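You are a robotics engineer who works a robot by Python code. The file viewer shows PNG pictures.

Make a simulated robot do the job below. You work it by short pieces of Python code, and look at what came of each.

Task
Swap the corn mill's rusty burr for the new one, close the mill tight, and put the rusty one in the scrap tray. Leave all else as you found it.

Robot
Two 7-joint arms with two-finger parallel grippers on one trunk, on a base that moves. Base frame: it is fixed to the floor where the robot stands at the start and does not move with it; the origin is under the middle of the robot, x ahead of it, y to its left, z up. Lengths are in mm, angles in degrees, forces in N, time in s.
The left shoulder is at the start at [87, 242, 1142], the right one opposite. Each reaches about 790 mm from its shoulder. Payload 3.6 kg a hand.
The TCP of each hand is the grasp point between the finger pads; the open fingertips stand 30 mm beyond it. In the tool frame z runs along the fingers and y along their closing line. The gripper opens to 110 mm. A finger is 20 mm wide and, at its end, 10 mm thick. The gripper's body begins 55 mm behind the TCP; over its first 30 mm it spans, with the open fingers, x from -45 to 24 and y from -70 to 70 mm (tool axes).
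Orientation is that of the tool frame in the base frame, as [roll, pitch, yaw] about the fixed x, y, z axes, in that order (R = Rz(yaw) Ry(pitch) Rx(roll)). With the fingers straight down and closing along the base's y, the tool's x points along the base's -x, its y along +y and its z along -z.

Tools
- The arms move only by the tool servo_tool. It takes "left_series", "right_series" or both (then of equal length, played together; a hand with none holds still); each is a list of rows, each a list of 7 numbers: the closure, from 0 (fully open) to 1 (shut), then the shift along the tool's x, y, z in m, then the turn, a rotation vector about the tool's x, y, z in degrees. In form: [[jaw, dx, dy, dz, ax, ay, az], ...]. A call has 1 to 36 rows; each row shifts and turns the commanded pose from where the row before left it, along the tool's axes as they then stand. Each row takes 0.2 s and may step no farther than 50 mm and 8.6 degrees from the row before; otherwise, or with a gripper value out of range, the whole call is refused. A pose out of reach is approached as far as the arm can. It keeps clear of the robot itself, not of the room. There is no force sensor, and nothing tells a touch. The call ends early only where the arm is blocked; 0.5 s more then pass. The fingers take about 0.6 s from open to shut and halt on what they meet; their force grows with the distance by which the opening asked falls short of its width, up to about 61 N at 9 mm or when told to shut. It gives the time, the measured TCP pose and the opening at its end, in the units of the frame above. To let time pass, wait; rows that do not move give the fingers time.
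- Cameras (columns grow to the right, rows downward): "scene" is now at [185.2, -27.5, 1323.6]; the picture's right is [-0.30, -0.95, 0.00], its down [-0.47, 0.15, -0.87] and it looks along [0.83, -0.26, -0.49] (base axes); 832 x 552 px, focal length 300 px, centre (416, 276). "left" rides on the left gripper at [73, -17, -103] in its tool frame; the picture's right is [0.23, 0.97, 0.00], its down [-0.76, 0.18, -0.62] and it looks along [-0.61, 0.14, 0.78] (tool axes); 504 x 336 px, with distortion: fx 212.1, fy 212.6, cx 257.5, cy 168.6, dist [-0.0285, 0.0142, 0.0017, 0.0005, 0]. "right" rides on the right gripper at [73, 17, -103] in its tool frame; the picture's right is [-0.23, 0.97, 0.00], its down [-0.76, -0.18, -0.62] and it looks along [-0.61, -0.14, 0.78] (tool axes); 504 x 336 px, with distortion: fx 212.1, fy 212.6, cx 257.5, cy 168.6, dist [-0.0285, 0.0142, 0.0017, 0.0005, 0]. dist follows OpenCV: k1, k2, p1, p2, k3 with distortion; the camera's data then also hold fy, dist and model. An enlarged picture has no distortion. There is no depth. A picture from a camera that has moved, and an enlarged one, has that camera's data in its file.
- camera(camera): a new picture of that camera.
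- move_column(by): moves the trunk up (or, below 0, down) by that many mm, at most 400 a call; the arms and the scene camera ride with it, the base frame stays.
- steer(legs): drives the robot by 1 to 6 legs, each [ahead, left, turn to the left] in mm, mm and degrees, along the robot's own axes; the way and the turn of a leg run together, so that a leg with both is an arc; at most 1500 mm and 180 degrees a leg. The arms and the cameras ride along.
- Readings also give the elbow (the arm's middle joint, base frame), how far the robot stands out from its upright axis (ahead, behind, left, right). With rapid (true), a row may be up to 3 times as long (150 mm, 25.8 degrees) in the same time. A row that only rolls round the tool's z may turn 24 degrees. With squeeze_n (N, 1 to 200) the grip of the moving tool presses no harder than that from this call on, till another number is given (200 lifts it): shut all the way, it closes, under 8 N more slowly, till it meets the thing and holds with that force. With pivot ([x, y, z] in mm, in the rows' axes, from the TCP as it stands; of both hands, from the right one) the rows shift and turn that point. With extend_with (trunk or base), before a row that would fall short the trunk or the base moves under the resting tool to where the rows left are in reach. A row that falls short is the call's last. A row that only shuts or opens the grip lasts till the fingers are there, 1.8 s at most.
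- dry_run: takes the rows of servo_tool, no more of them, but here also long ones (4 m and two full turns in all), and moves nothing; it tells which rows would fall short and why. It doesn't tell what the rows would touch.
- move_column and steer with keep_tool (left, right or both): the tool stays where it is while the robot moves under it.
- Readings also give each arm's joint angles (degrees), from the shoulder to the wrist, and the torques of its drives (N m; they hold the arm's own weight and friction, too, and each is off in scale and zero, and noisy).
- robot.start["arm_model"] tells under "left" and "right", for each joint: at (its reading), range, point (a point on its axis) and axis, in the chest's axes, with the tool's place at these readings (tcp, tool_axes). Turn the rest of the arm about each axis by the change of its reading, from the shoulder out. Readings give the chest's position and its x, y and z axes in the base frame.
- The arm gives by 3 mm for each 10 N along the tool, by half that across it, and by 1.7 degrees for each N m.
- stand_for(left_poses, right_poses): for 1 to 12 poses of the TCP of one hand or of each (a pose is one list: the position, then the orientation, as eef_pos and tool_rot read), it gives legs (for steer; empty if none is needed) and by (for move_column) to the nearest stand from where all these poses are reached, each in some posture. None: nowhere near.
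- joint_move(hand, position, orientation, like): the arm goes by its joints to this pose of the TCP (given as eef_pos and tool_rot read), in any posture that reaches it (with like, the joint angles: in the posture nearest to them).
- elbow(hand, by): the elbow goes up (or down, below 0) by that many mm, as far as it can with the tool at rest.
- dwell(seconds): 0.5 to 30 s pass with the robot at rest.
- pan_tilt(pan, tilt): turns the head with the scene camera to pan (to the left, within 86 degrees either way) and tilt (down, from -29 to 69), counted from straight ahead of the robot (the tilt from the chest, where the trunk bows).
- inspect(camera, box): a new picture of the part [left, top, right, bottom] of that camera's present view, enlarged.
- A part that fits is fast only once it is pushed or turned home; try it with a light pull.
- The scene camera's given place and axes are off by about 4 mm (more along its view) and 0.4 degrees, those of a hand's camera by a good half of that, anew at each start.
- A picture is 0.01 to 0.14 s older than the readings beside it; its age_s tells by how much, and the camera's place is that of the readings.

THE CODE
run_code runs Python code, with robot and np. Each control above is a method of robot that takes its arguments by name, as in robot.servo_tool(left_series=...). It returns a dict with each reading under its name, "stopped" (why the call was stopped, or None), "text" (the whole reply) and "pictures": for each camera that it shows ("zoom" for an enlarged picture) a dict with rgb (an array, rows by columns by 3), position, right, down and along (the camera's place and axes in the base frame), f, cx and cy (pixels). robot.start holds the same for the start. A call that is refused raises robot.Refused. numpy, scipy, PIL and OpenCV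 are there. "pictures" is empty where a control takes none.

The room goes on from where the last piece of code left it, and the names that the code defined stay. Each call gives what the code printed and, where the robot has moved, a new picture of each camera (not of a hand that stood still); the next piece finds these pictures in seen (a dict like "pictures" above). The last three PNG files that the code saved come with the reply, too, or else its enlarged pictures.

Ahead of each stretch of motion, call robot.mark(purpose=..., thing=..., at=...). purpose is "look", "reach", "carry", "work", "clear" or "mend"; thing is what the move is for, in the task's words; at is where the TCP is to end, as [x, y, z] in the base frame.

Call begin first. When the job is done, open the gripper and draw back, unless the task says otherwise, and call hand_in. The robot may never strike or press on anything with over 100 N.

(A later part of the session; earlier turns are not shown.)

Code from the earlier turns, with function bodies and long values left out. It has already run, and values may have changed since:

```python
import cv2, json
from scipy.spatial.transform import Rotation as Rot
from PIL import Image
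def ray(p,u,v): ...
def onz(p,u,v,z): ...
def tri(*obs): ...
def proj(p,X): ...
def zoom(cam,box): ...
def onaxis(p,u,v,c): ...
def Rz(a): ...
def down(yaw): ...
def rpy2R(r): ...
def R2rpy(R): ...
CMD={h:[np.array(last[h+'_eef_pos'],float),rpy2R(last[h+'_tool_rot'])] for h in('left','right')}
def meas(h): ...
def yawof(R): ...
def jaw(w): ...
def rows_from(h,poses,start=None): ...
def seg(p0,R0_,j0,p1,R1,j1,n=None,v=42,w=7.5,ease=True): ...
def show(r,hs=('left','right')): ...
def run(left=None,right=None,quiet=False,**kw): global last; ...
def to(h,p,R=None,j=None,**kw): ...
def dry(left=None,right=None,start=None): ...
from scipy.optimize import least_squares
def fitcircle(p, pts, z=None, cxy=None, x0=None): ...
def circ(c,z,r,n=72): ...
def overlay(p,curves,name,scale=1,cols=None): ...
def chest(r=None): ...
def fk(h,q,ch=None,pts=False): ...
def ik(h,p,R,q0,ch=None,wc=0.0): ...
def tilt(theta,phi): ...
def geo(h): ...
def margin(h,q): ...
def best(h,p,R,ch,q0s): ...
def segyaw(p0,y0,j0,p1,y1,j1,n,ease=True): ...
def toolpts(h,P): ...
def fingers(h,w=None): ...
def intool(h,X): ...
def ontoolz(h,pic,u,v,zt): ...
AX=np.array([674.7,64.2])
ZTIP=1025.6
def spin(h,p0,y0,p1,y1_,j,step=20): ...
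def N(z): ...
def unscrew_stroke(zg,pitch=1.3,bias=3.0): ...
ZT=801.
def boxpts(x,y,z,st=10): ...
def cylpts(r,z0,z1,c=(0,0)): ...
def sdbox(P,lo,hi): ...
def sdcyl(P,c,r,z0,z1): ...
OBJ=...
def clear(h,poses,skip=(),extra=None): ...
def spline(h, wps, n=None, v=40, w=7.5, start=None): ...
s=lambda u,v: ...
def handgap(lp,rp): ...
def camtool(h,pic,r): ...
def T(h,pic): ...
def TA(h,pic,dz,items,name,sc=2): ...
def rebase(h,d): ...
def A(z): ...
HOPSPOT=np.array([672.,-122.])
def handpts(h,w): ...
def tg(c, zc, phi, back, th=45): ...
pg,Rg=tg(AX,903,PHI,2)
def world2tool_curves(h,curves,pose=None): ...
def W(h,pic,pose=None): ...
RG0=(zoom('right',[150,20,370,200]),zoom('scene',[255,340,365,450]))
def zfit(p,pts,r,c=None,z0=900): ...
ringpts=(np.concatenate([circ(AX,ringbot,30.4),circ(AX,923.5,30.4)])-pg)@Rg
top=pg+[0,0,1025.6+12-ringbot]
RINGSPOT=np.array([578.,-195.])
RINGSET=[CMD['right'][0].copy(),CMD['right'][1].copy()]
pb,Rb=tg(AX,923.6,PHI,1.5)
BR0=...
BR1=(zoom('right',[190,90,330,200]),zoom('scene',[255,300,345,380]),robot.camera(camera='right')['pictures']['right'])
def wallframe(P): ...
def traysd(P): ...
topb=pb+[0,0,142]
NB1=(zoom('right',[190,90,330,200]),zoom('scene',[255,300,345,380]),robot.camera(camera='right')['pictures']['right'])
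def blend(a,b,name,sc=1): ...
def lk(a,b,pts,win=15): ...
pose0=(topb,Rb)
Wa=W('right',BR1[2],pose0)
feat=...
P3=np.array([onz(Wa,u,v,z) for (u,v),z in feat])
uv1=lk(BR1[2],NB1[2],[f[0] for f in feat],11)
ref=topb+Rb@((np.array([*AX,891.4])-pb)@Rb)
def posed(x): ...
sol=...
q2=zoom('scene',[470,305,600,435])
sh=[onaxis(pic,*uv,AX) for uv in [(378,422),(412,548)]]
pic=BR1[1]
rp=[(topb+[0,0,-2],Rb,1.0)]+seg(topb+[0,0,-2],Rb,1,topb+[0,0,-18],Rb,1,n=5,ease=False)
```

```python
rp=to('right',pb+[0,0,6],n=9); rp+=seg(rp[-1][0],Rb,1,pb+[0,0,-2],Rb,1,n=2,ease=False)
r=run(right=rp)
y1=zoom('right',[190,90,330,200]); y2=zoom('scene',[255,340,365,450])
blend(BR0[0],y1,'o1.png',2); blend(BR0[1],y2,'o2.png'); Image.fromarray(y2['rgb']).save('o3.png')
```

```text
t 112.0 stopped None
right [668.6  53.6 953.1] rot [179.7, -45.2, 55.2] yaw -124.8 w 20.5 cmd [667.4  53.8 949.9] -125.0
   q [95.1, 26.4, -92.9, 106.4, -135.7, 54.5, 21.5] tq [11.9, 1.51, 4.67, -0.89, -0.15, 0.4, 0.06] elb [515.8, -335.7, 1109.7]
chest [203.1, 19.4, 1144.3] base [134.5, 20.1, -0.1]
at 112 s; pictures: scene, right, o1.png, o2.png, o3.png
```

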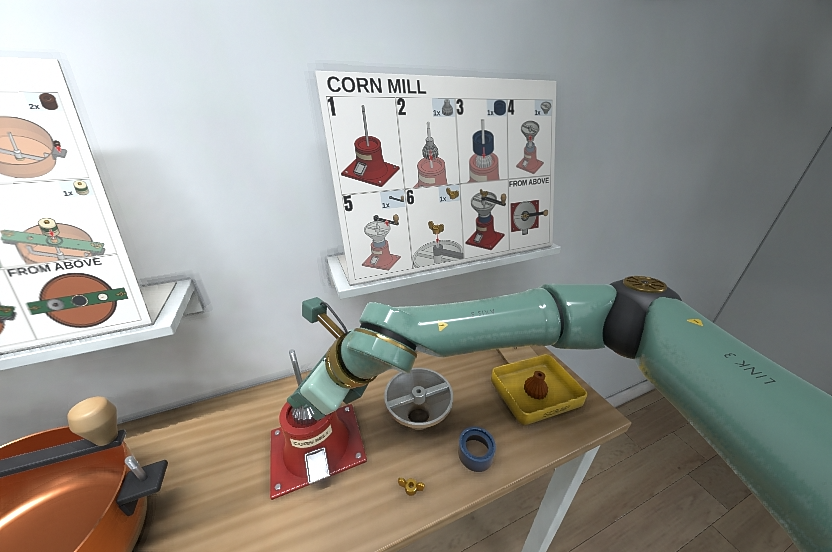

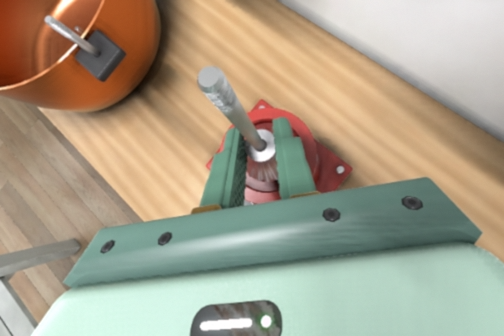

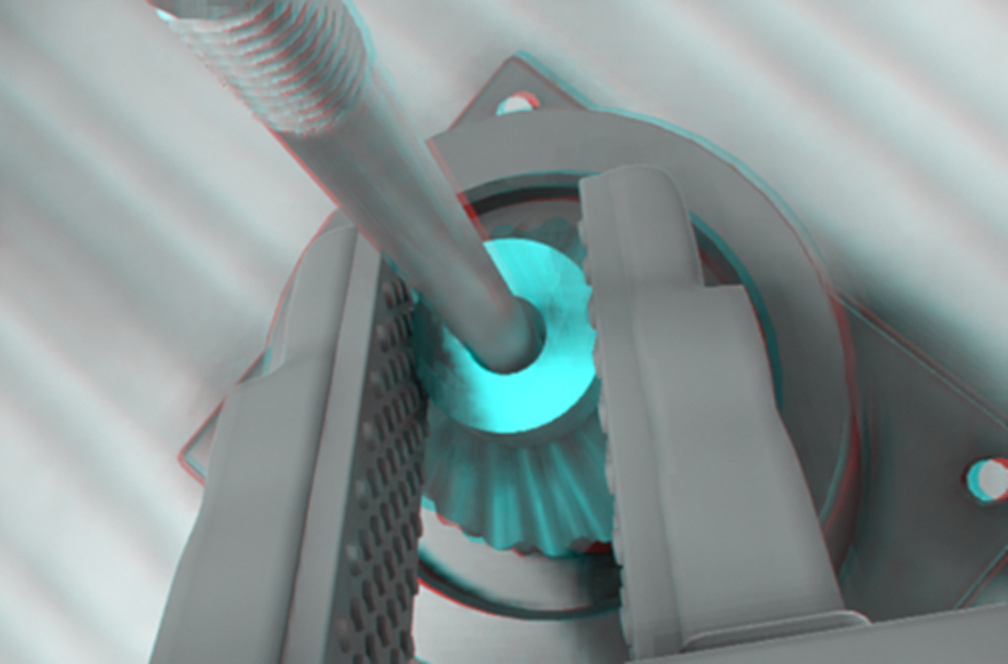

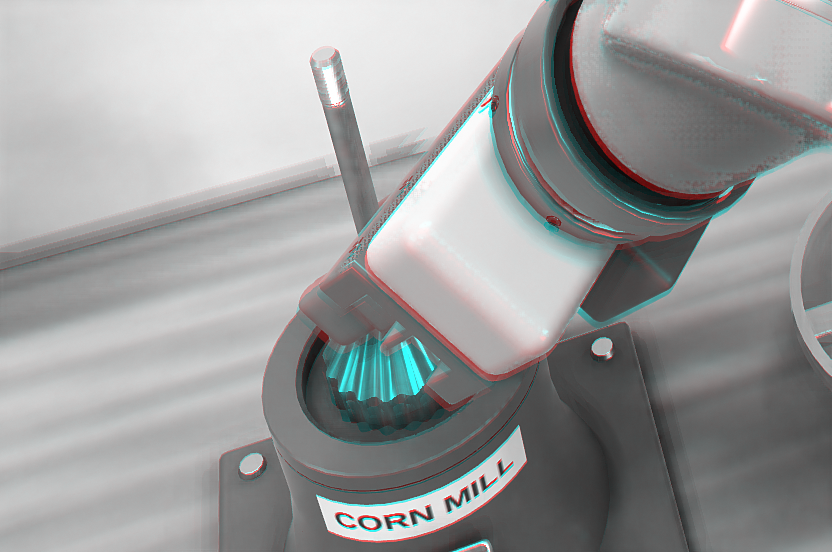

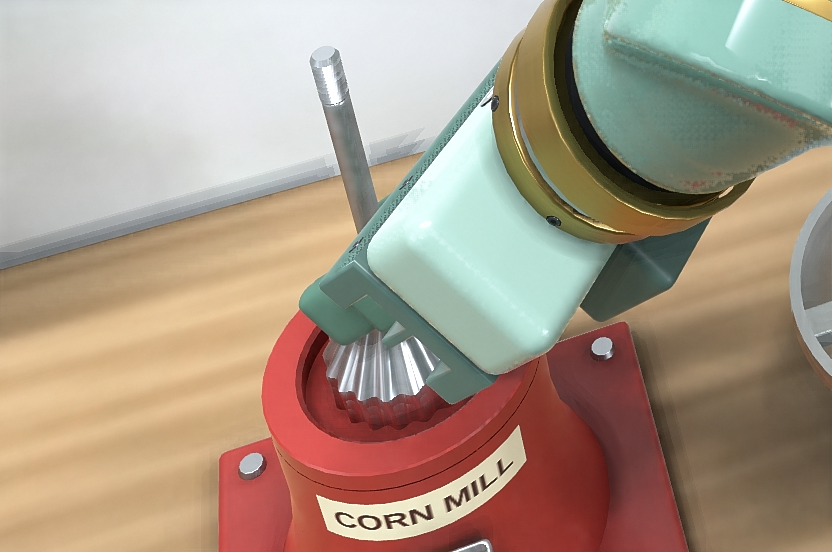

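```python
OBJ['burr']=lambda P:np.minimum(sdcyl(P,AX,11.2,890,937.5),sdcyl(P,AX,24,890,910))
PEG=np.array([772.7,-403.5]); PEG0=np.array([813.5,-389.6])
OBJ['board']=lambda P:sdbox(P,(728,-447,ZT),(856,-345,812.5))
for th,ph in [(45,18),(40,18),(35,18),(40,25),(38,28)]:
    a,Ra=tg(PEG,814.5,ph,1.5,th); b,_=tg(PEG0,814.5,ph,1.5,th); print(th,ph,a)
    clear('right',[(a,Ra,jaw(30)),(b,Ra,jaw(30)),(b+[0,0,15],Ra,jaw(30))],skip=('table','board'))
    print(best('right',a,Ra,chest(),[np.array([85,60,-90,80,-100,35,-10.])])[0])
```

```text
45 18 [ 760.7 -407.4  842.8]
right clearance<35: {'Ftray': (17.7, 0), 'Btray': (15.9, 1), 'Brusty': (3.9, 0), 'Bledge': (32.3, 2)}
(array([ 79.7,  65.4, -90.8,  80.1, -98.7,  27.6, -12. ]), np.float64(4.3573105332615695e-06))
40 18 [ 763.1 -406.6  843.9]
right clearance<35: {'Ftray': (21.5, 0), 'Btray': (23.1, 0), 'Brusty': (10.2, 0), 'Bledge': (31.3, 2)}
(array([  82.7,   63.5,  -92.2,   78.2, -100.2,   35.3,  -13.7]), np.float64(2.9301716405051535e-06))
35 18 [ 765.6 -405.8  844.8]
right clearance<35: {'Ftray': (25.2, 0), 'Btray': (30.1, 1), 'Brusty': (18.1, 0), 'Bledge': (19.0, 2)}
(array([  85.6,   61.2,  -93.8,   75.5, -101.1,   42.6,  -15.8]), np.float64(5.690825968183229e-06))
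40 25 [ 763.5 -407.8  843.9]
right clearance<35: {'Ftray': (19.7, 0), 'Btray': (23.1, 0), 'Brusty': (7.1, 0), 'Bledge': (31.3, 2)}
(array([ 80.4,  62.8, -88.3,  74. , -89. ,  38.6, -33.2]), np.float64(0.00037372069741031366))
38 28 [ 764.7 -407.8  844.3]
right clearance<35: {'Ftray': (20.4, 0), 'Btray': (25.9, 0), 'Brusty': (9.9, 0), 'Bledge': (24.6, 2)}
(array([ 80.7,  61.5, -87.3,  71.2, -87.6,  43.5, -40. ]), np.float64(2.9663461902167157e-05))
at 112 s; pictures: none, as the robot has not moved
```

```python
THP,PHP=36,15
pa,Rp=tg(PEG,814.5,PHP,1.5,THP); prep=pa+[-8,-2,14]
p0=CMD['right'][0]
rp=[(p0,Rb,jaw(42))]
rp+=spline('right',[(p0-Rb[:,2]*38,Rb,jaw(42)),([655,-130,965],tilt(42,42),jaw(36)),([715,-365,915],tilt(37,20),jaw(32)),(prep,Rp,jaw(30))],start=rp[-1])
clear('right',rp)
d=robot.dry_run(right_series=rows_from('right',rp)); print(d['text'],len(rp))
```

```text
right clearance<35: {'Fbody': (22.1, 0), 'Fshaft': (14.5, 1), 'Fburr': (9.9, 0), 'Bshaft': (30.6, 0), 'Bledge': (12.2, 14), 'Ftray': (26.9, 16), 'Bposter': (28.3, 14), 'Fboard': (16.0, 16), 'Ftable': (27.5, 16), 'Brusty': (27.3, 16)}
every row is in reach 17
at 112 s; pictures: scene
```

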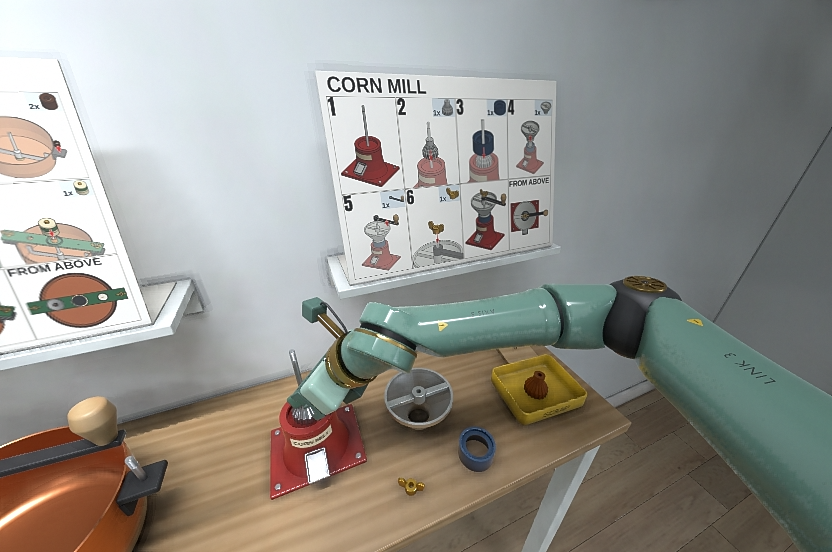

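```python
rp=[(p0,Rb,jaw(42))]
rp+=spline('right',[(p0-Rb[:,2]*38,Rb,jaw(42)),([655,-130,955],tilt(43,42),jaw(36)),([708,-355,892],tilt(40,20),jaw(32)),(prep,Rp,jaw(30))],start=rp[-1])
clear('right',rp)
mn=min(OBJ[k](np.concatenate(handpts('right',35))@a[1].T+a[0]).min() for a in rp for k in('ledge','rusty','tray','hopperT')); print(mn)
d=robot.dry_run(right_series=rows_from('right',rp)); print(d['text'],len(rp))
if mn>15 and 'every row' in d['text']:
    robot.mark(purpose='mend',thing="the new burr's board, dragged out of place",at=list(pa))
    r=run(right=rp)
    y1=zoom('right',[190,70,330,180]); y2=zoom('scene',[475,310,565,380]); M3=zoom('scene',[255,340,365,450])
    overlay(W('right',y1),[circ(PEG,812.5,3),circ(PEG,822,3)],'o1.png',2); Image.fromarray(y2['rgb']).save('o2.png'); Image.fromarray(M3['rgb']).save('o3.png')
```

```text
right clearance<35: {'Fbody': (22.1, 0), 'Fshaft': (14.4, 1), 'Fburr': (9.9, 0), 'Bshaft': (30.6, 0), 'Ftray': (17.8, 13), 'Bledge': (23.0, 14), 'Fboard': (16.0, 15), 'Ftable': (27.5, 15), 'Brusty': (27.3, 15)}
17.683968200730373
every row is in reach 16
t 116.2 stopped None
right [ 757.7 -408.   857.8] rot [180.0, -36.0, 15.1] yaw -164.9 w 29.7 cmd [ 756.9 -407.6  858.6] -165.0
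   q [89.7, 64.3, -98.2, 81.1, -105.3, 40.9, -6.5] tq [14.46, 3.41, 7.31, -0.45, -0.08, -0.53, 0.06] elb [381.1, -488.5, 1107.6]
chest [203.8, 21.5, 1146.0] base [134.5, 20.1, -0.1]
at 116 s; pictures: scene, right, o1.png, o2.png, o3.png
```

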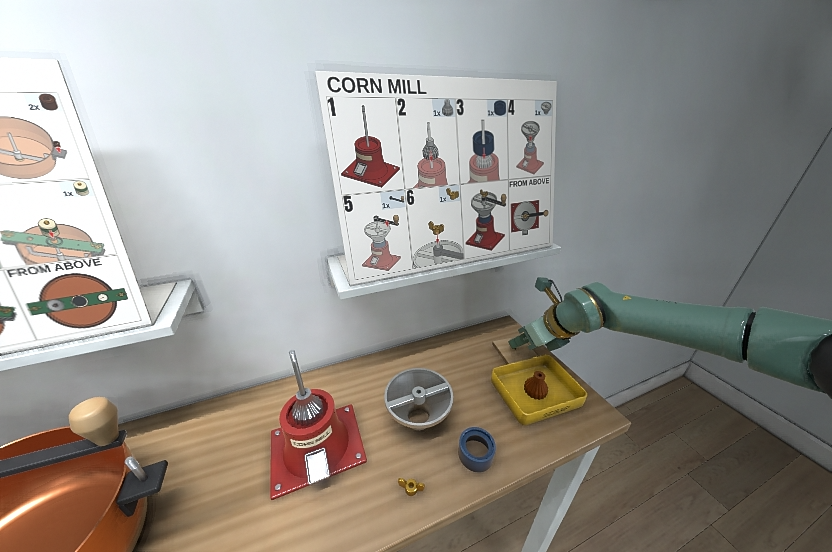

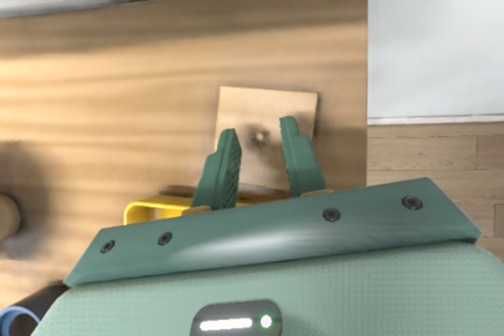

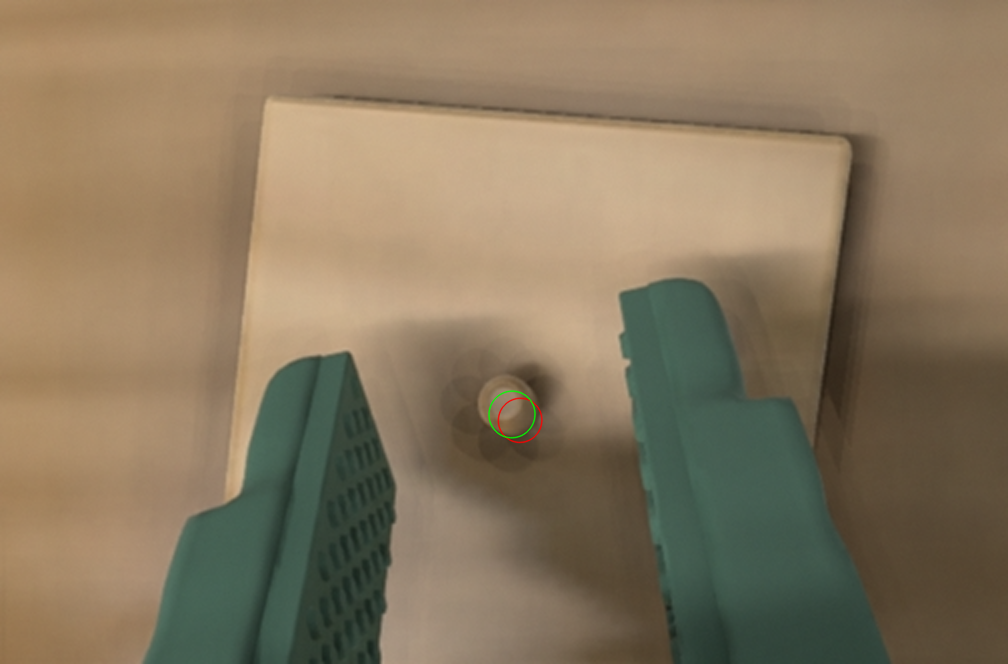

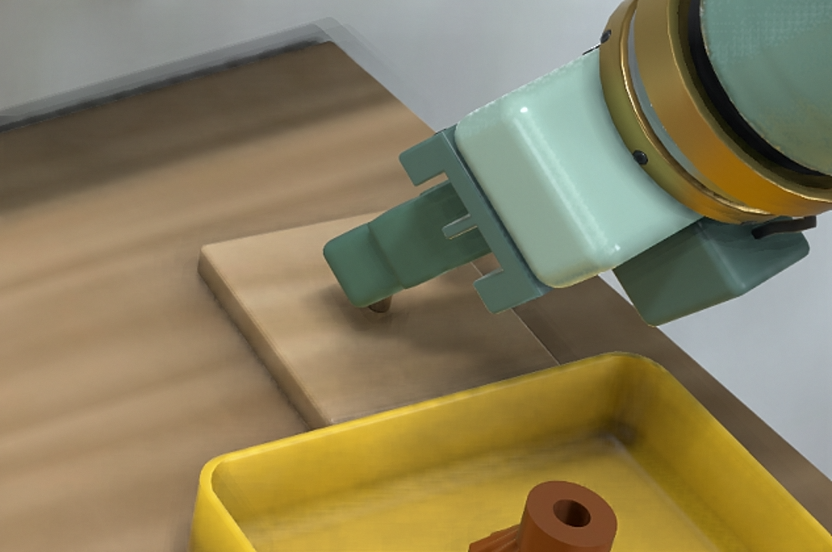

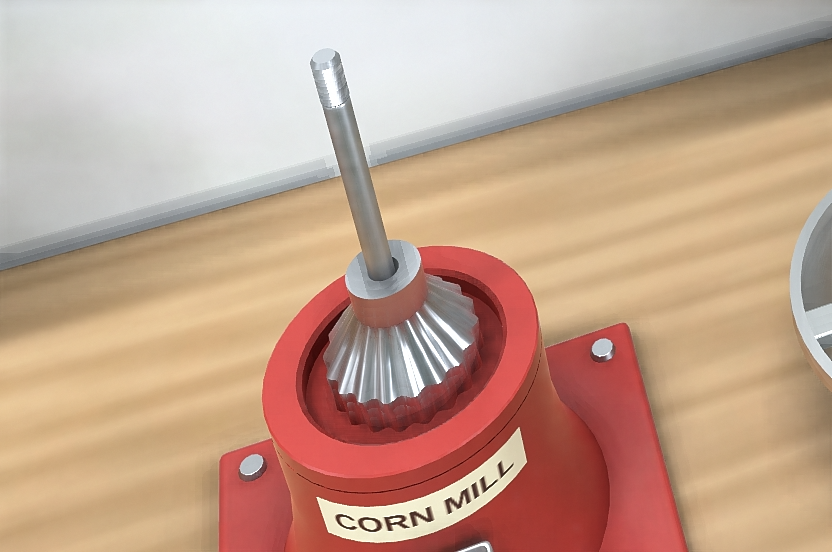

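```python
c=onz(W('right',y1),*s(506,403),821); print(c)
PEG=c[:2]; pa,Rp=tg(PEG,815,PHP,1.5,THP); pa2,_=tg(PEG0,815,PHP,1.5,THP)
rp=to('right',pa,Rp,jaw(20),n=3)+[(pa,Rp,1.0)]
r=run(right=rp,squeeze_n=15)
y1=zoom('right',[190,70,330,180])
if not r['stopped'] and 3<r['right_gripper_width']<10:
    robot.mark(purpose='mend',thing="the new burr's board (slide back to its place)",at=list(pa2))
    r=run(right=to('right',pa2,n=5))
    y2=zoom('scene',[472,300,552,365]); y1=zoom('right',[190,50,330,160])
```

```text
[ 774.1 -402.5  821. ]
t 118.8 stopped None
right [ 768.4 -404.8  845.6] rot [179.7, -36.2, 15.2] yaw -164.8 w 6.1 cmd [ 766.4 -404.5  845.1] -165.0
   q [87.8, 61.6, -97.7, 77.3, -104.1, 39.2, -7.4] tq [13.24, 3.11, 6.46, -0.5, 0.15, -0.25, -0.02] elb [392.2, -481.0, 1096.9]
chest [203.7, 21.5, 1146.0] base [134.5, 20.1, -0.1]
t 120.2 stopped None
right [ 806.8 -393.2  844.9] rot [179.7, -36.0, 15.2] yaw -164.8 w 6.1 cmd [ 805.7 -391.7  845.1] -165.0
   q [87.5, 53.4, -95.9, 66.1, -99.7, 41.3, -13.6] tq [16.03, 3.12, 6.88, -0.53, -0.07, -0.63, 0.07] elb [423.7, -452.1, 1089.2]
chest [203.9, 21.5, 1146.0] base [134.5, 20.1, -0.1]
at 120 s; pictures: scene, right, 229_zoom.png, 231_zoom.png, 232_zoom.png
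```

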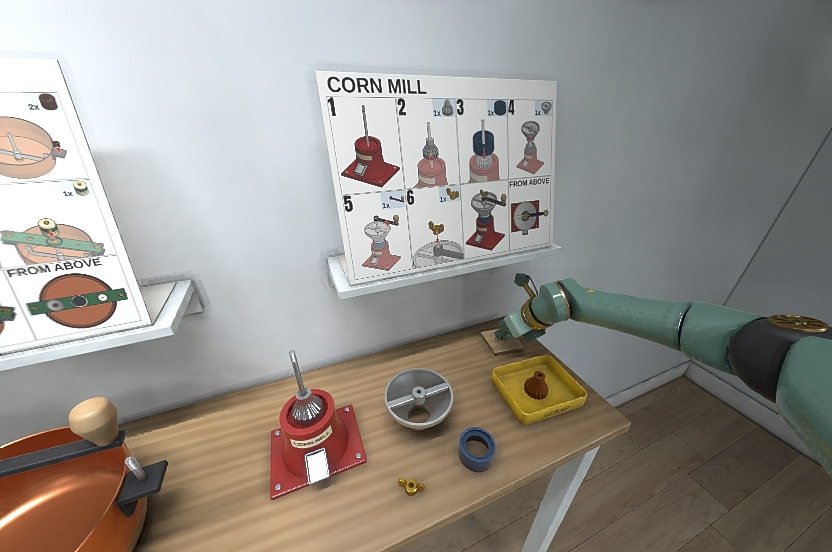

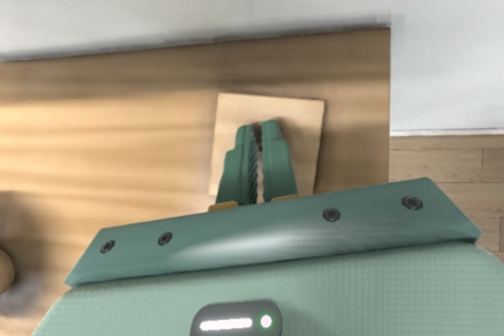

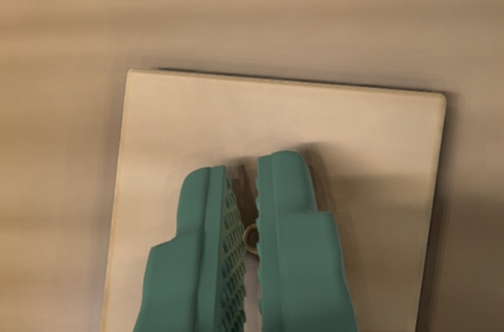

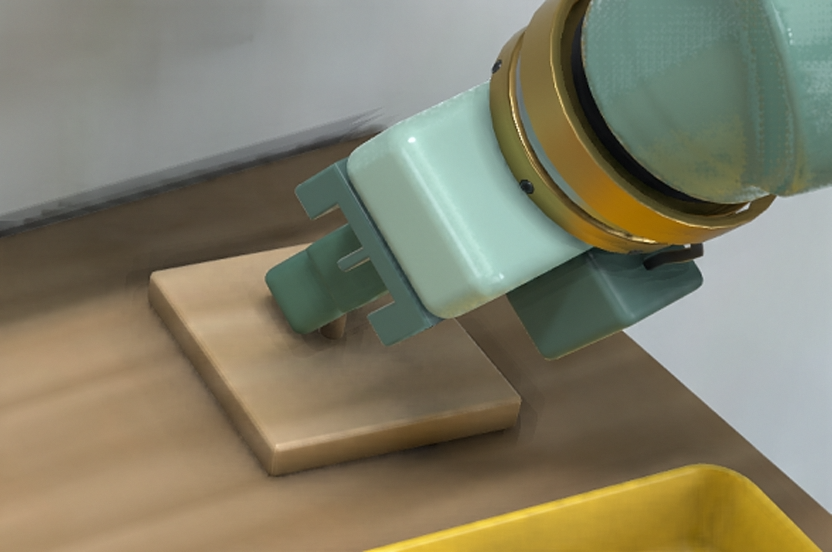

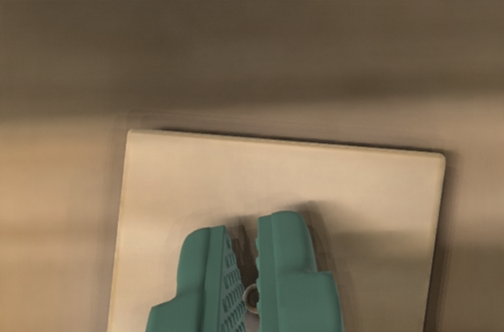

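```python
pr=RINGSET[0]+[-1.0,0,1.2]; prer=pr+[-5,-7,30]
p0=CMD['right'][0]; dp=np.array([np.cos(np.radians(PHP)),np.sin(np.radians(PHP)),0])
rp=[(p0,Rp,jaw(28))]
rp+=spline('right',[(p0-dp*22+[0,0,12],Rp,jaw(28)),(p0-dp*70+[0,8,34],tilt(39,18),jaw(36)),([660,-315,912],tilt(44,38),jaw(62)),([590,-235,897],tilt(45,52),jaw(80)),(prer,Rg,jaw(82))],start=rp[-1],v=36)
clear('right',rp)
mn=min(OBJ[k](np.concatenate(handpts('right',110*(1-a[2])))@a[1].T+a[0]).min() for a in rp for k in('ledge','rusty','tray','hopperT')); print(mn)
d=robot.dry_run(right_series=rows_from('right',rp)); print(d['text'],len(rp))
if mn>15 and 'every row' in d['text']:
    robot.mark(purpose='reach',thing='ring',at=list(pr))
    r=run(right=rp)
    y1=zoom('right',[170,60,350,200])
    overlay(W('right',y1),[circ(RINGSPOT,833,30.3)],'o1.png',2)
```

```text
right clearance<35: {'Ftable': (14.0, 0), 'Fboard': (2.5, 0), 'Bledge': (16.6, 3), 'Btray': (29.2, 0), 'Brusty': (31.4, 0), 'Ftray': (25.9, 4), 'FringT': (13.5, 12)}
16.58659048932431
every row is in reach 13
t 123.7 stopped None
right [ 566.8 -212.4  869.4] rot [179.6, -44.8, 55.3] yaw -124.7 w 82.2 cmd [ 565.  -211.9  870.5] -125.0
   q [86.4, 78.6, -103.5, 128.8, -117.1, 29.8, -9.4] tq [8.83, 2.55, 6.35, 0.9, 0.1, -0.51, -0.02] elb [308.4, -524.1, 1111.2]
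chest [204.6, 18.2, 1141.6] base [134.5, 20.1, -0.1]
at 124 s; pictures: scene, right, o1.png
```

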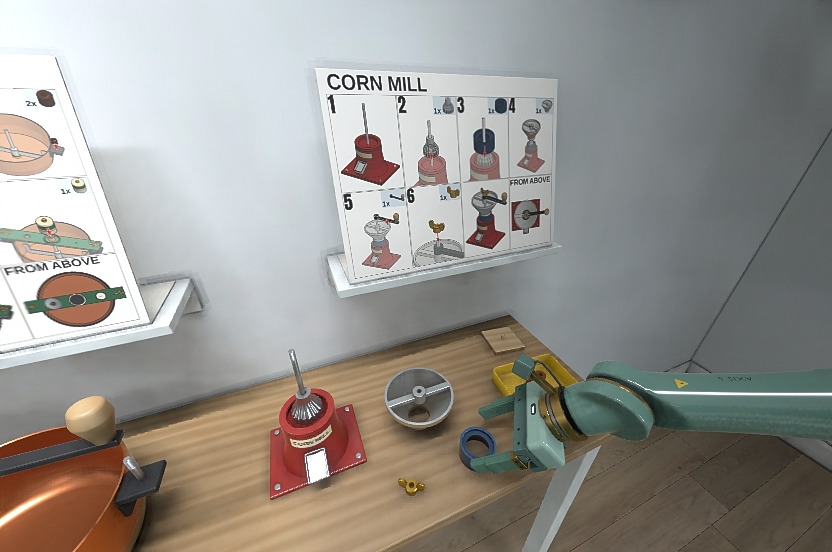

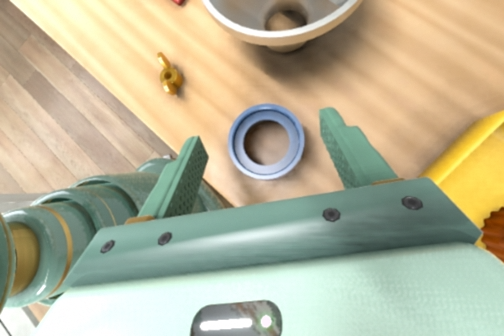

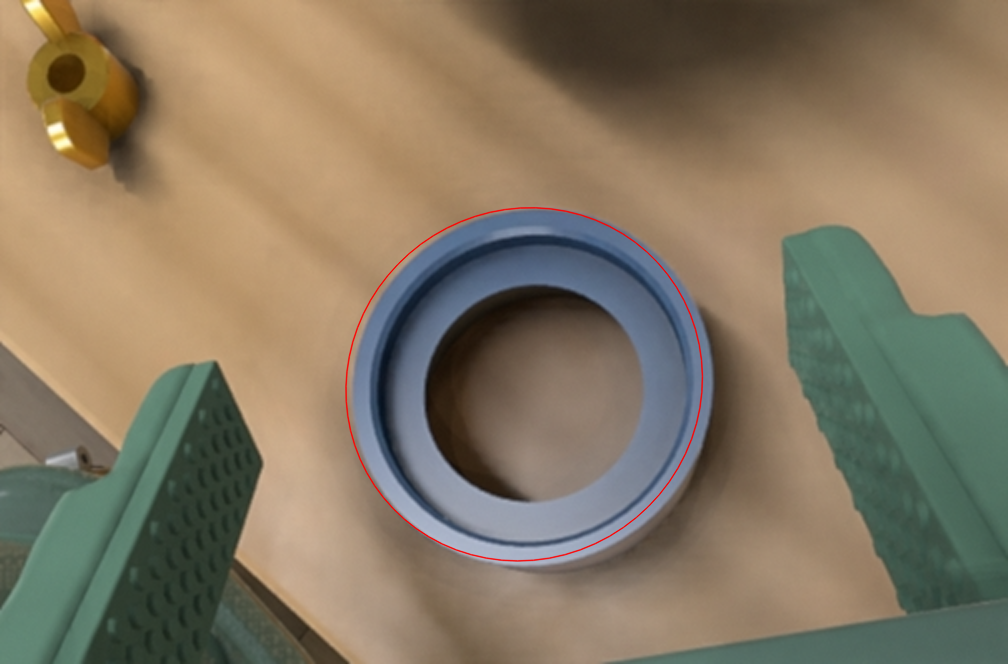

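```python
WP=W('right',y1)
c=fitcircle(WP,[s(*a) for a in [(352,390),(385,490),(450,552),(525,567),(620,535),(690,460),(711,380),(685,285),(620,226),(540,209),(440,235),(375,305)]],z=833); print(c)
pr=pg+[*(c[0][:2]-AX),833-923.5]; print(pr)
rp=to('right',pr,Rg,jaw(74),n=4)+[(pr,Rg,1.0)]
r=run(right=rp,squeeze_n=45)
RG2=zoom('right',[150,20,370,200]); blend(RG0[0],RG2,'o1.png',2)
```

```text
(array([ 578.6, -196.1,   30.5]), np.float64(0.6585518041656684))
[ 571.6 -206.1  840.8]
t 126.4 stopped None
right [ 572.6 -206.8  840.6] rot [179.9, -44.8, 55.1] yaw -124.9 w 59.7 cmd [ 571.6 -206.1  840.8] -125.0
   q [82.1, 74.9, -103.7, 124.8, -120.8, 26.0, -6.0] tq [10.24, 3.28, 6.73, 1.67, 0.06, -0.79, -0.01] elb [324.5, -514.3, 1099.3]
chest [204.7, 18.2, 1141.5] base [134.5, 20.1, -0.1]
at 126 s; pictures: scene, right, o1.png
```

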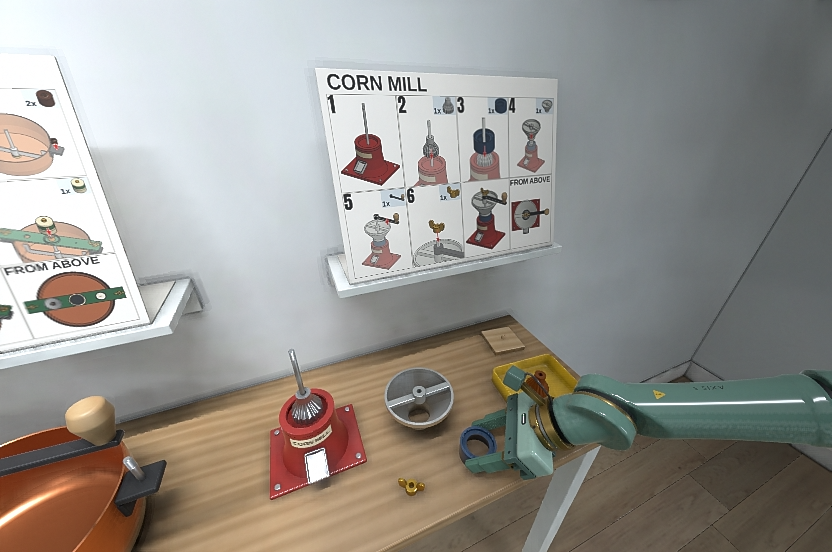

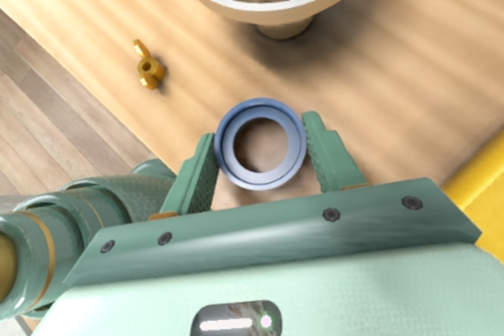

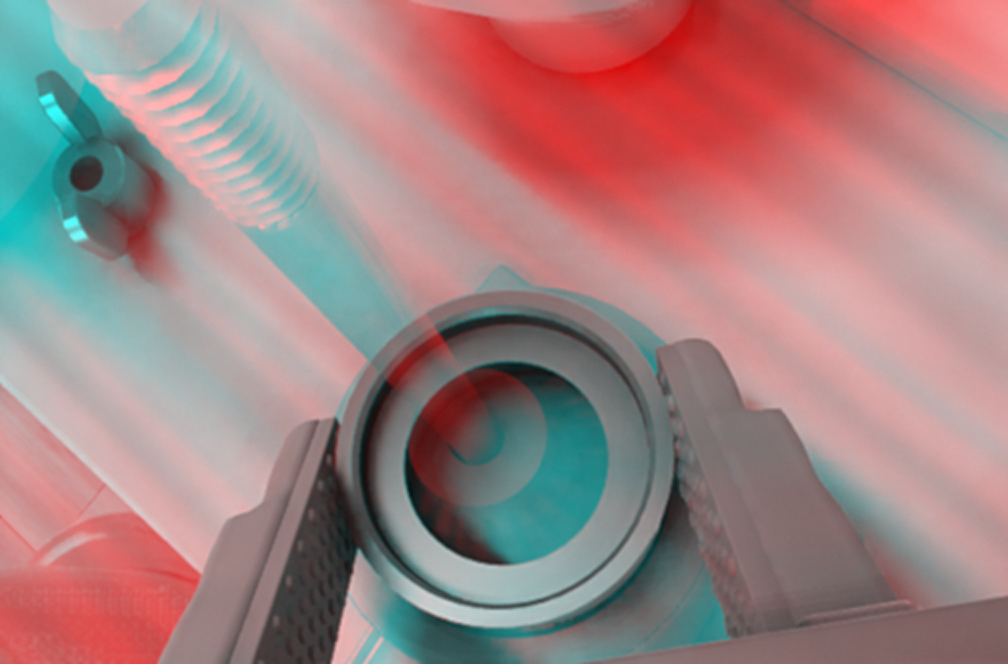

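```python
del OBJ['ringT']
p0=CMD['right'][0]
rp=spline('right',[(p0+[0,0,70],Rg,1),([600,-110,1040],Rg,1),(top+[-14,-35,6],Rg,1),(top+[0,0,1],Rg,1)],v=40)
rp+=seg(rp[-1][0],Rg,1,pg+[0,0,22],Rg,1,n=7)
clear('right',[(a,b,jaw(60)) for a,b,c in rp],extra=ringpts)
d=robot.dry_run(right_series=rows_from('right',rp)); print(d['text'],len(rp))
print([(a[0].round().tolist(),round(float(OBJ['shaft'](ringpts@a[1].T+a[0]).min()))) for a in rp[7:16]])
```

```text
right clearance<35: {'Ftable': (33.5, 0), 'Xtable': (21.9, 0), 'XhopperT': (26.9, 1), 'Xshaft': (17.7, 11), 'Fshaft': (26.0, 14), 'Bledge': (23.2, 16), 'Xburr': (7.3, 19), 'Fburr': (16.2, 19), 'Bshaft': (30.1, 19), 'Xbody': (13.9, 19), 'Fbody': (25.5, 19)}
every row is in reach 20
[([610.0, -84.0, 1055.0], 115), ([624.0, -51.0, 1069.0], 80), ([638.0, -18.0, 1079.0], 46), ([650.0, 11.0, 1083.0], 22), ([660.0, 35.0, 1082.0], 18), ([668.0, 54.0, 1078.0], 29), ([668.0, 54.0, 1067.0], 26), ([668.0, 54.0, 1049.0], 26), ([668.0, 54.0, 1027.0], 26)]
at 126 s; pictures: scene
```

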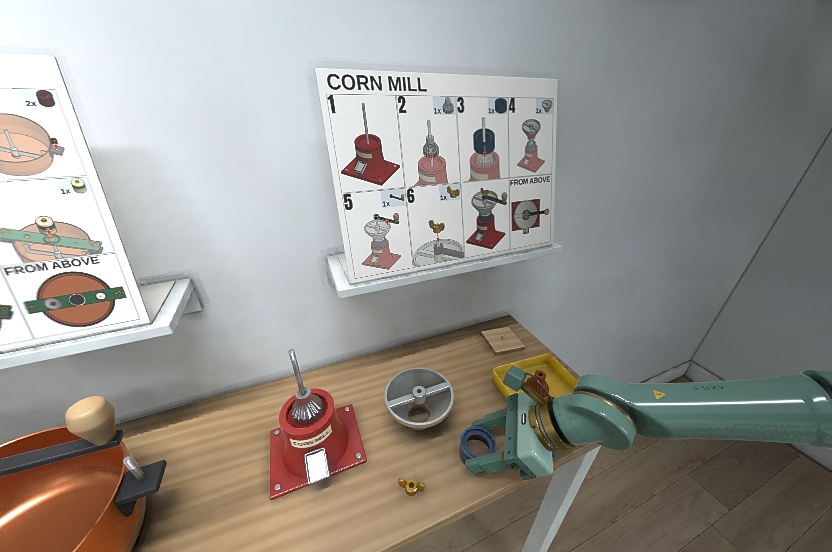

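```python
robot.mark(purpose='carry',thing='ring (back on the mill)',at=list(pg))
r=run(right=rp)
y1=zoom('right',[190,80,330,200]); y2=zoom('scene',[255,340,365,450]); y3=robot.camera(camera='right')['pictures']['right']
overlay(W('right',y1),[circ(AX,923.5+22,30.3),circ(AX,937,11.1),circ(AX,ZTIP,2.7),circ(AX,899.3,42)],'o1.png',2); Image.fromarray(y2['rgb']).save('o2.png')
```

```text
t 130.8 stopped None
right [668.7  53.6 951.8] rot [179.8, -44.9, 55.1] yaw -124.9 w 59.7 cmd [667.7  54.3 953.3] -125.0
   q [97.0, 26.5, -94.9, 106.7, -134.9, 53.2, 23.0] tq [16.42, 0.08, 8.67, -0.29, -0.35, -0.82, -0.01] elb [515.1, -333.2, 1117.9]
chest [205.4, 21.1, 1142.8] base [134.5, 20.1, -0.1]
at 131 s; pictures: scene, right, o1.png, o2.png
```

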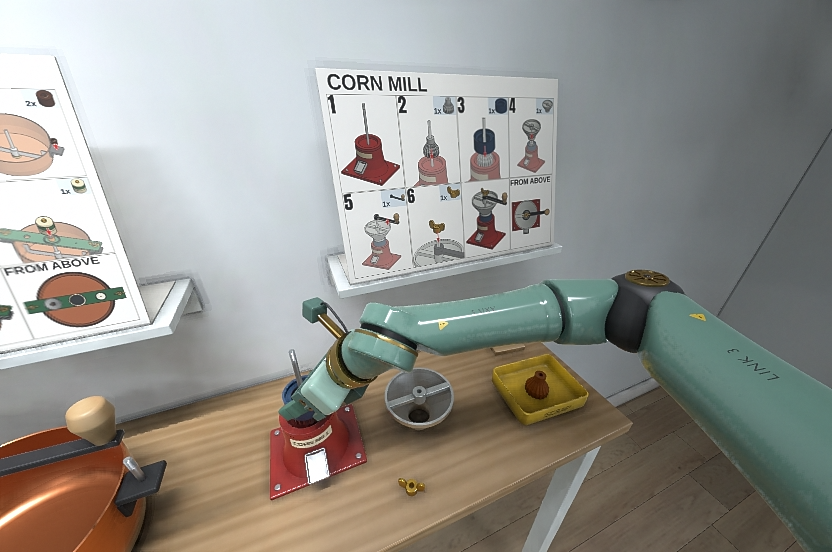

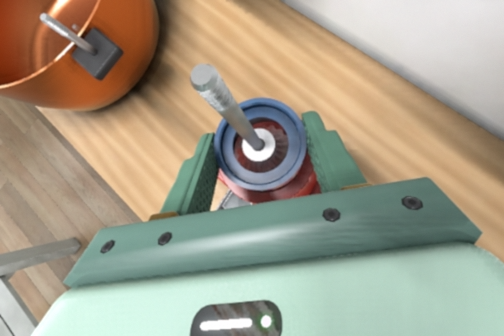

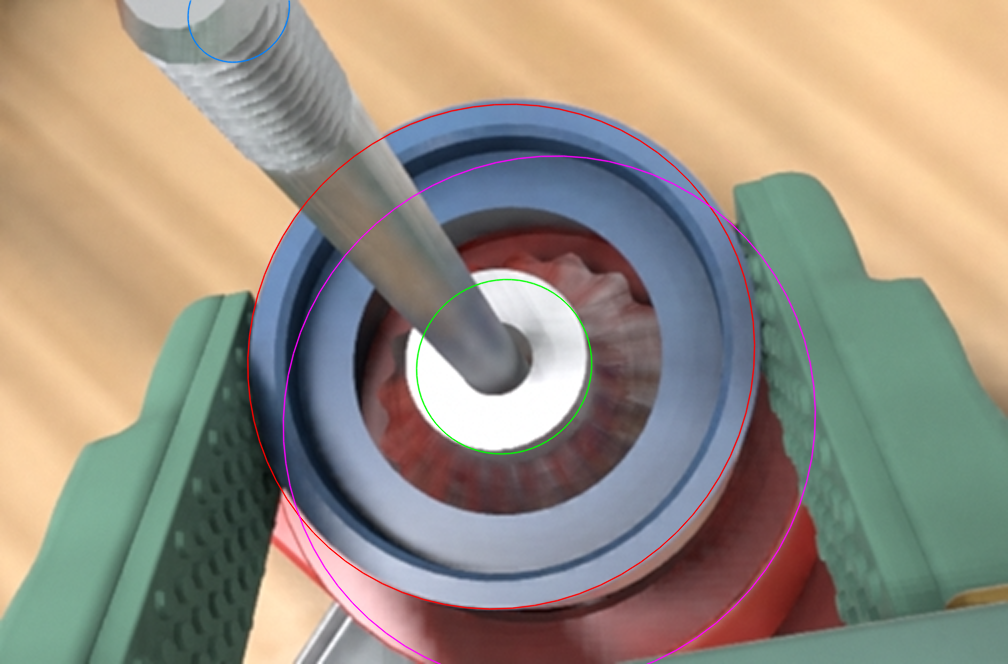

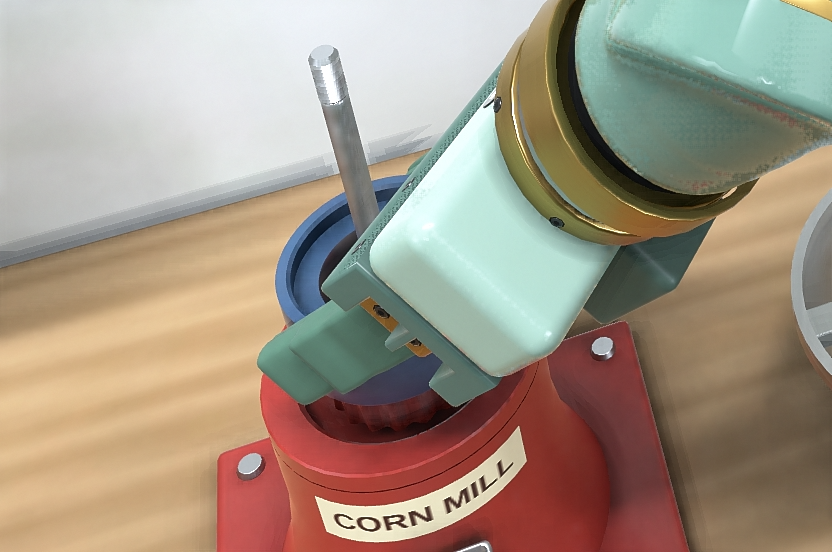

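```python
WP=W('right',y1)
cr=fitcircle(WP,[s(*a) for a in [(248,365),(285,490),(380,578),(505,608),(640,568),(725,470),(757,350),(725,215),(620,120),(505,99),(300,205)]],z=945)
sh1=onz(WP,*s(491,361),937); sh2=onz(W('right',y3),203.5,76,ZTIP); bt=fitcircle(WP,[s(*a) for a in [(405,365),(430,428),(490,451),(555,425),(588,360),(560,292),(500,269)]],z=937)
print(cr,sh1,sh2,bt)
dl=(sh1[:2]+sh2[:2])/2-cr[0][:2]; print(dl)
pg2=pg+[*dl,0]
rp=spline('right',[(pg2+[0,0,14],Rg,1),(pg2+[0,0,-1.5],Rg,1)],n=6)
r=run(right=rp)
y1=zoom('right',[150,20,370,200]); y2=zoom('scene',[255,340,365,450])
blend(RG0[0],y1,'o1.png',2); blend(RG0[1],y2,'o2.png'); Image.fromarray(y2['rgb']).save('o3.png')
```

```text
(array([675.2,  64.4,  30.7]), np.float64(0.4195884638142573)) [674.   65.7 937. ] [ 674.2   67.4 1025.6] (array([674.5,  65.6,  11.6]), np.float64(0.2099300296543003))
[-1.1  2.1]
t 132.2 stopped None
right [666.7  55.1 932.4] rot [179.9, -45.0, 55.1] yaw -124.9 w 59.7 cmd [666.6  56.4 929.8] -125.0
   q [94.3, 25.9, -95.5, 105.8, -137.5, 52.0, 23.9] tq [14.21, -0.51, 6.71, 0.04, -0.21, -0.38, 0.03] elb [513.6, -331.7, 1099.2]
chest [205.0, 20.0, 1142.5] base [134.5, 20.1, -0.1]
at 132 s; pictures: scene, right, o1.png, o2.png, o3.png
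```

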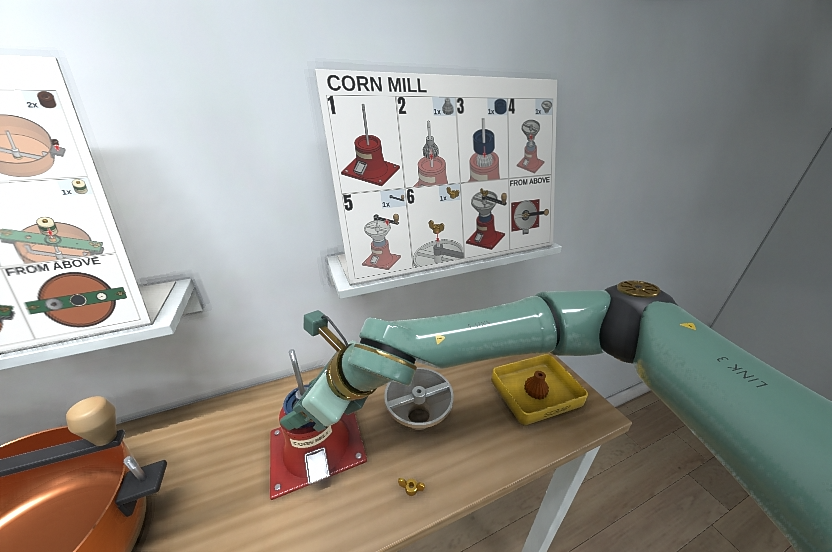

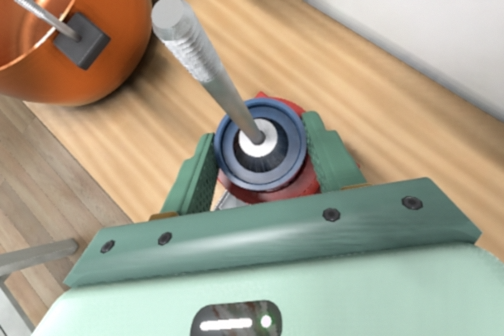

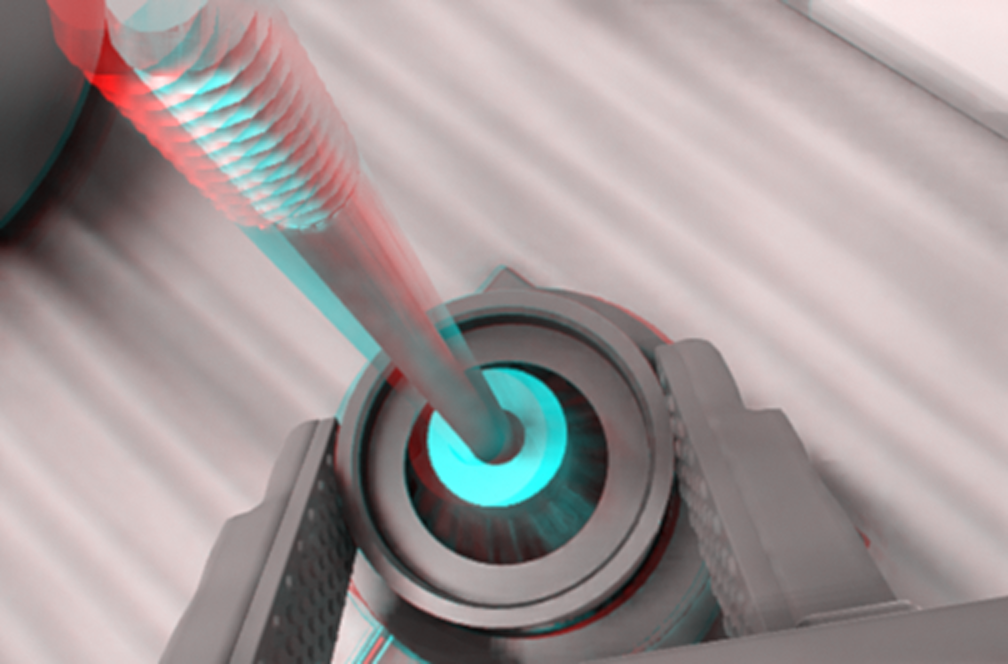

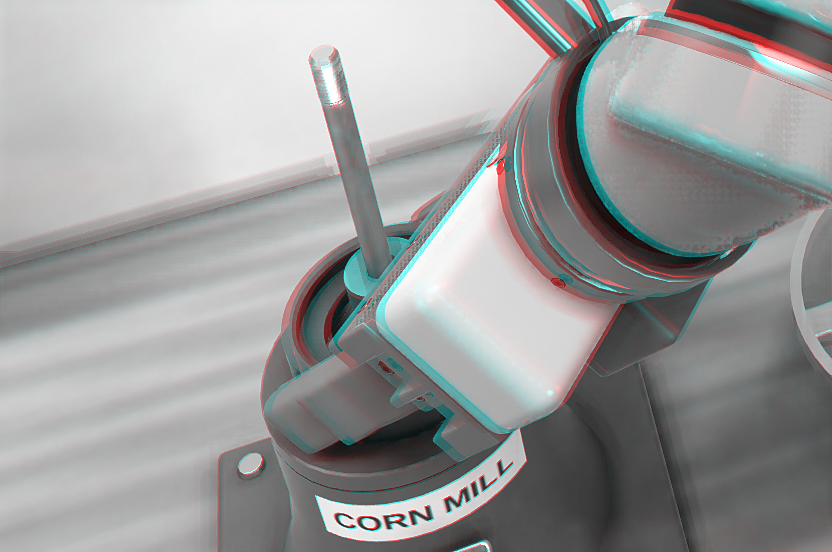

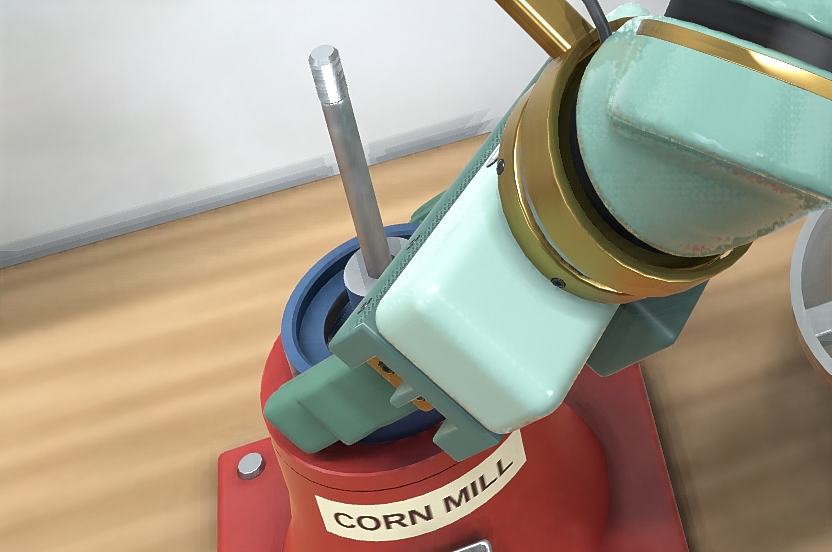

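```python
OBJ['ring']=lambda P:sdcyl(P,AX,30.5,895,924)
rebase('right',[0.5,-1.0,0])
p0=CMD['right'][0]; Rd=down(-86)
def mix(Ra,Rb_,t): return Ra@Rot.from_rotvec(t*Rot.from_matrix(Ra.T@Rb_).as_rotvec()).as_matrix()
preh=np.array([*HOPSPOT,925.])+[-3,0,0]
rp=[(p0,Rg,jaw(78))]
rp+=spline('right',[(p0-Rg[:,2]*45,Rg,jaw(78)),([640,-60,962],mix(Rg,Rd,0.5),jaw(60)),([655,-112,942],mix(Rg,Rd,0.92),jaw(45)),(preh,Rd,jaw(42))],start=rp[-1])
clear('right',rp)
d=robot.dry_run(right_series=rows_from('right',rp)); print(d['text'],len(rp))
print('housing corner',onz(T('right',seen['right']),430,178,-55),onz(T('right',seen['right']),100,229,-55))
```

```text
right clearance<35: {'Fbody': (2.0, 0), 'Fshaft': (32.4, 1), 'Fburr': (13.9, 0), 'Fring': (6.3, 1), 'Bshaft': (29.5, 0), 'Bledge': (14.4, 13), 'FhopperT': (19.0, 13), 'Bposter': (29.6, 13)}
every row is in reach 14
housing corner [ 20.4  58.7 -55. ] [ 21.1 -58.7 -55. ]
at 132 s; pictures: scene
```

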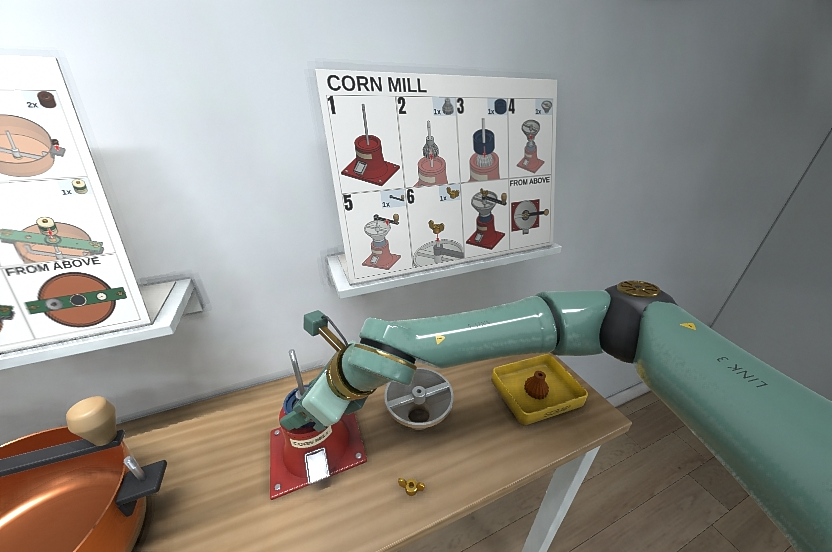

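```python
robot.mark(purpose='reach',thing='hopper (after letting the ring go)',at=[*HOPSPOT,887])
r=run(right=rp)
y1=zoom('right',[170,40,350,190]); M4=zoom('scene',[255,340,365,450])
overlay(W('right',y1),[circ(HOPSPOT,875.5,12),circ(HOPSPOT,875.5,4.6),circ(HOPSPOT,869,62)],'o1.png',2); Image.fromarray(M4['rgb']).save('o2.png')
```

```text
t 135.7 stopped None
right [ 671.7 -121.6  924. ] rot [180.0, 0.0, 94.0] yaw -86.0 w 41.7 cmd [ 669. -122.  925.] -86.0
   q [114.9, 27.7, -115.2, 92.0, -102.2, 84.8, -59.1] tq [17.2, 0.28, 6.86, -1.71, -0.07, -0.08, 0.08] elb [504.1, -343.9, 1199.8]
chest [202.4, 20.6, 1145.4] base [134.5, 20.1, -0.1]
at 136 s; pictures: scene, right, o1.png, o2.png
```

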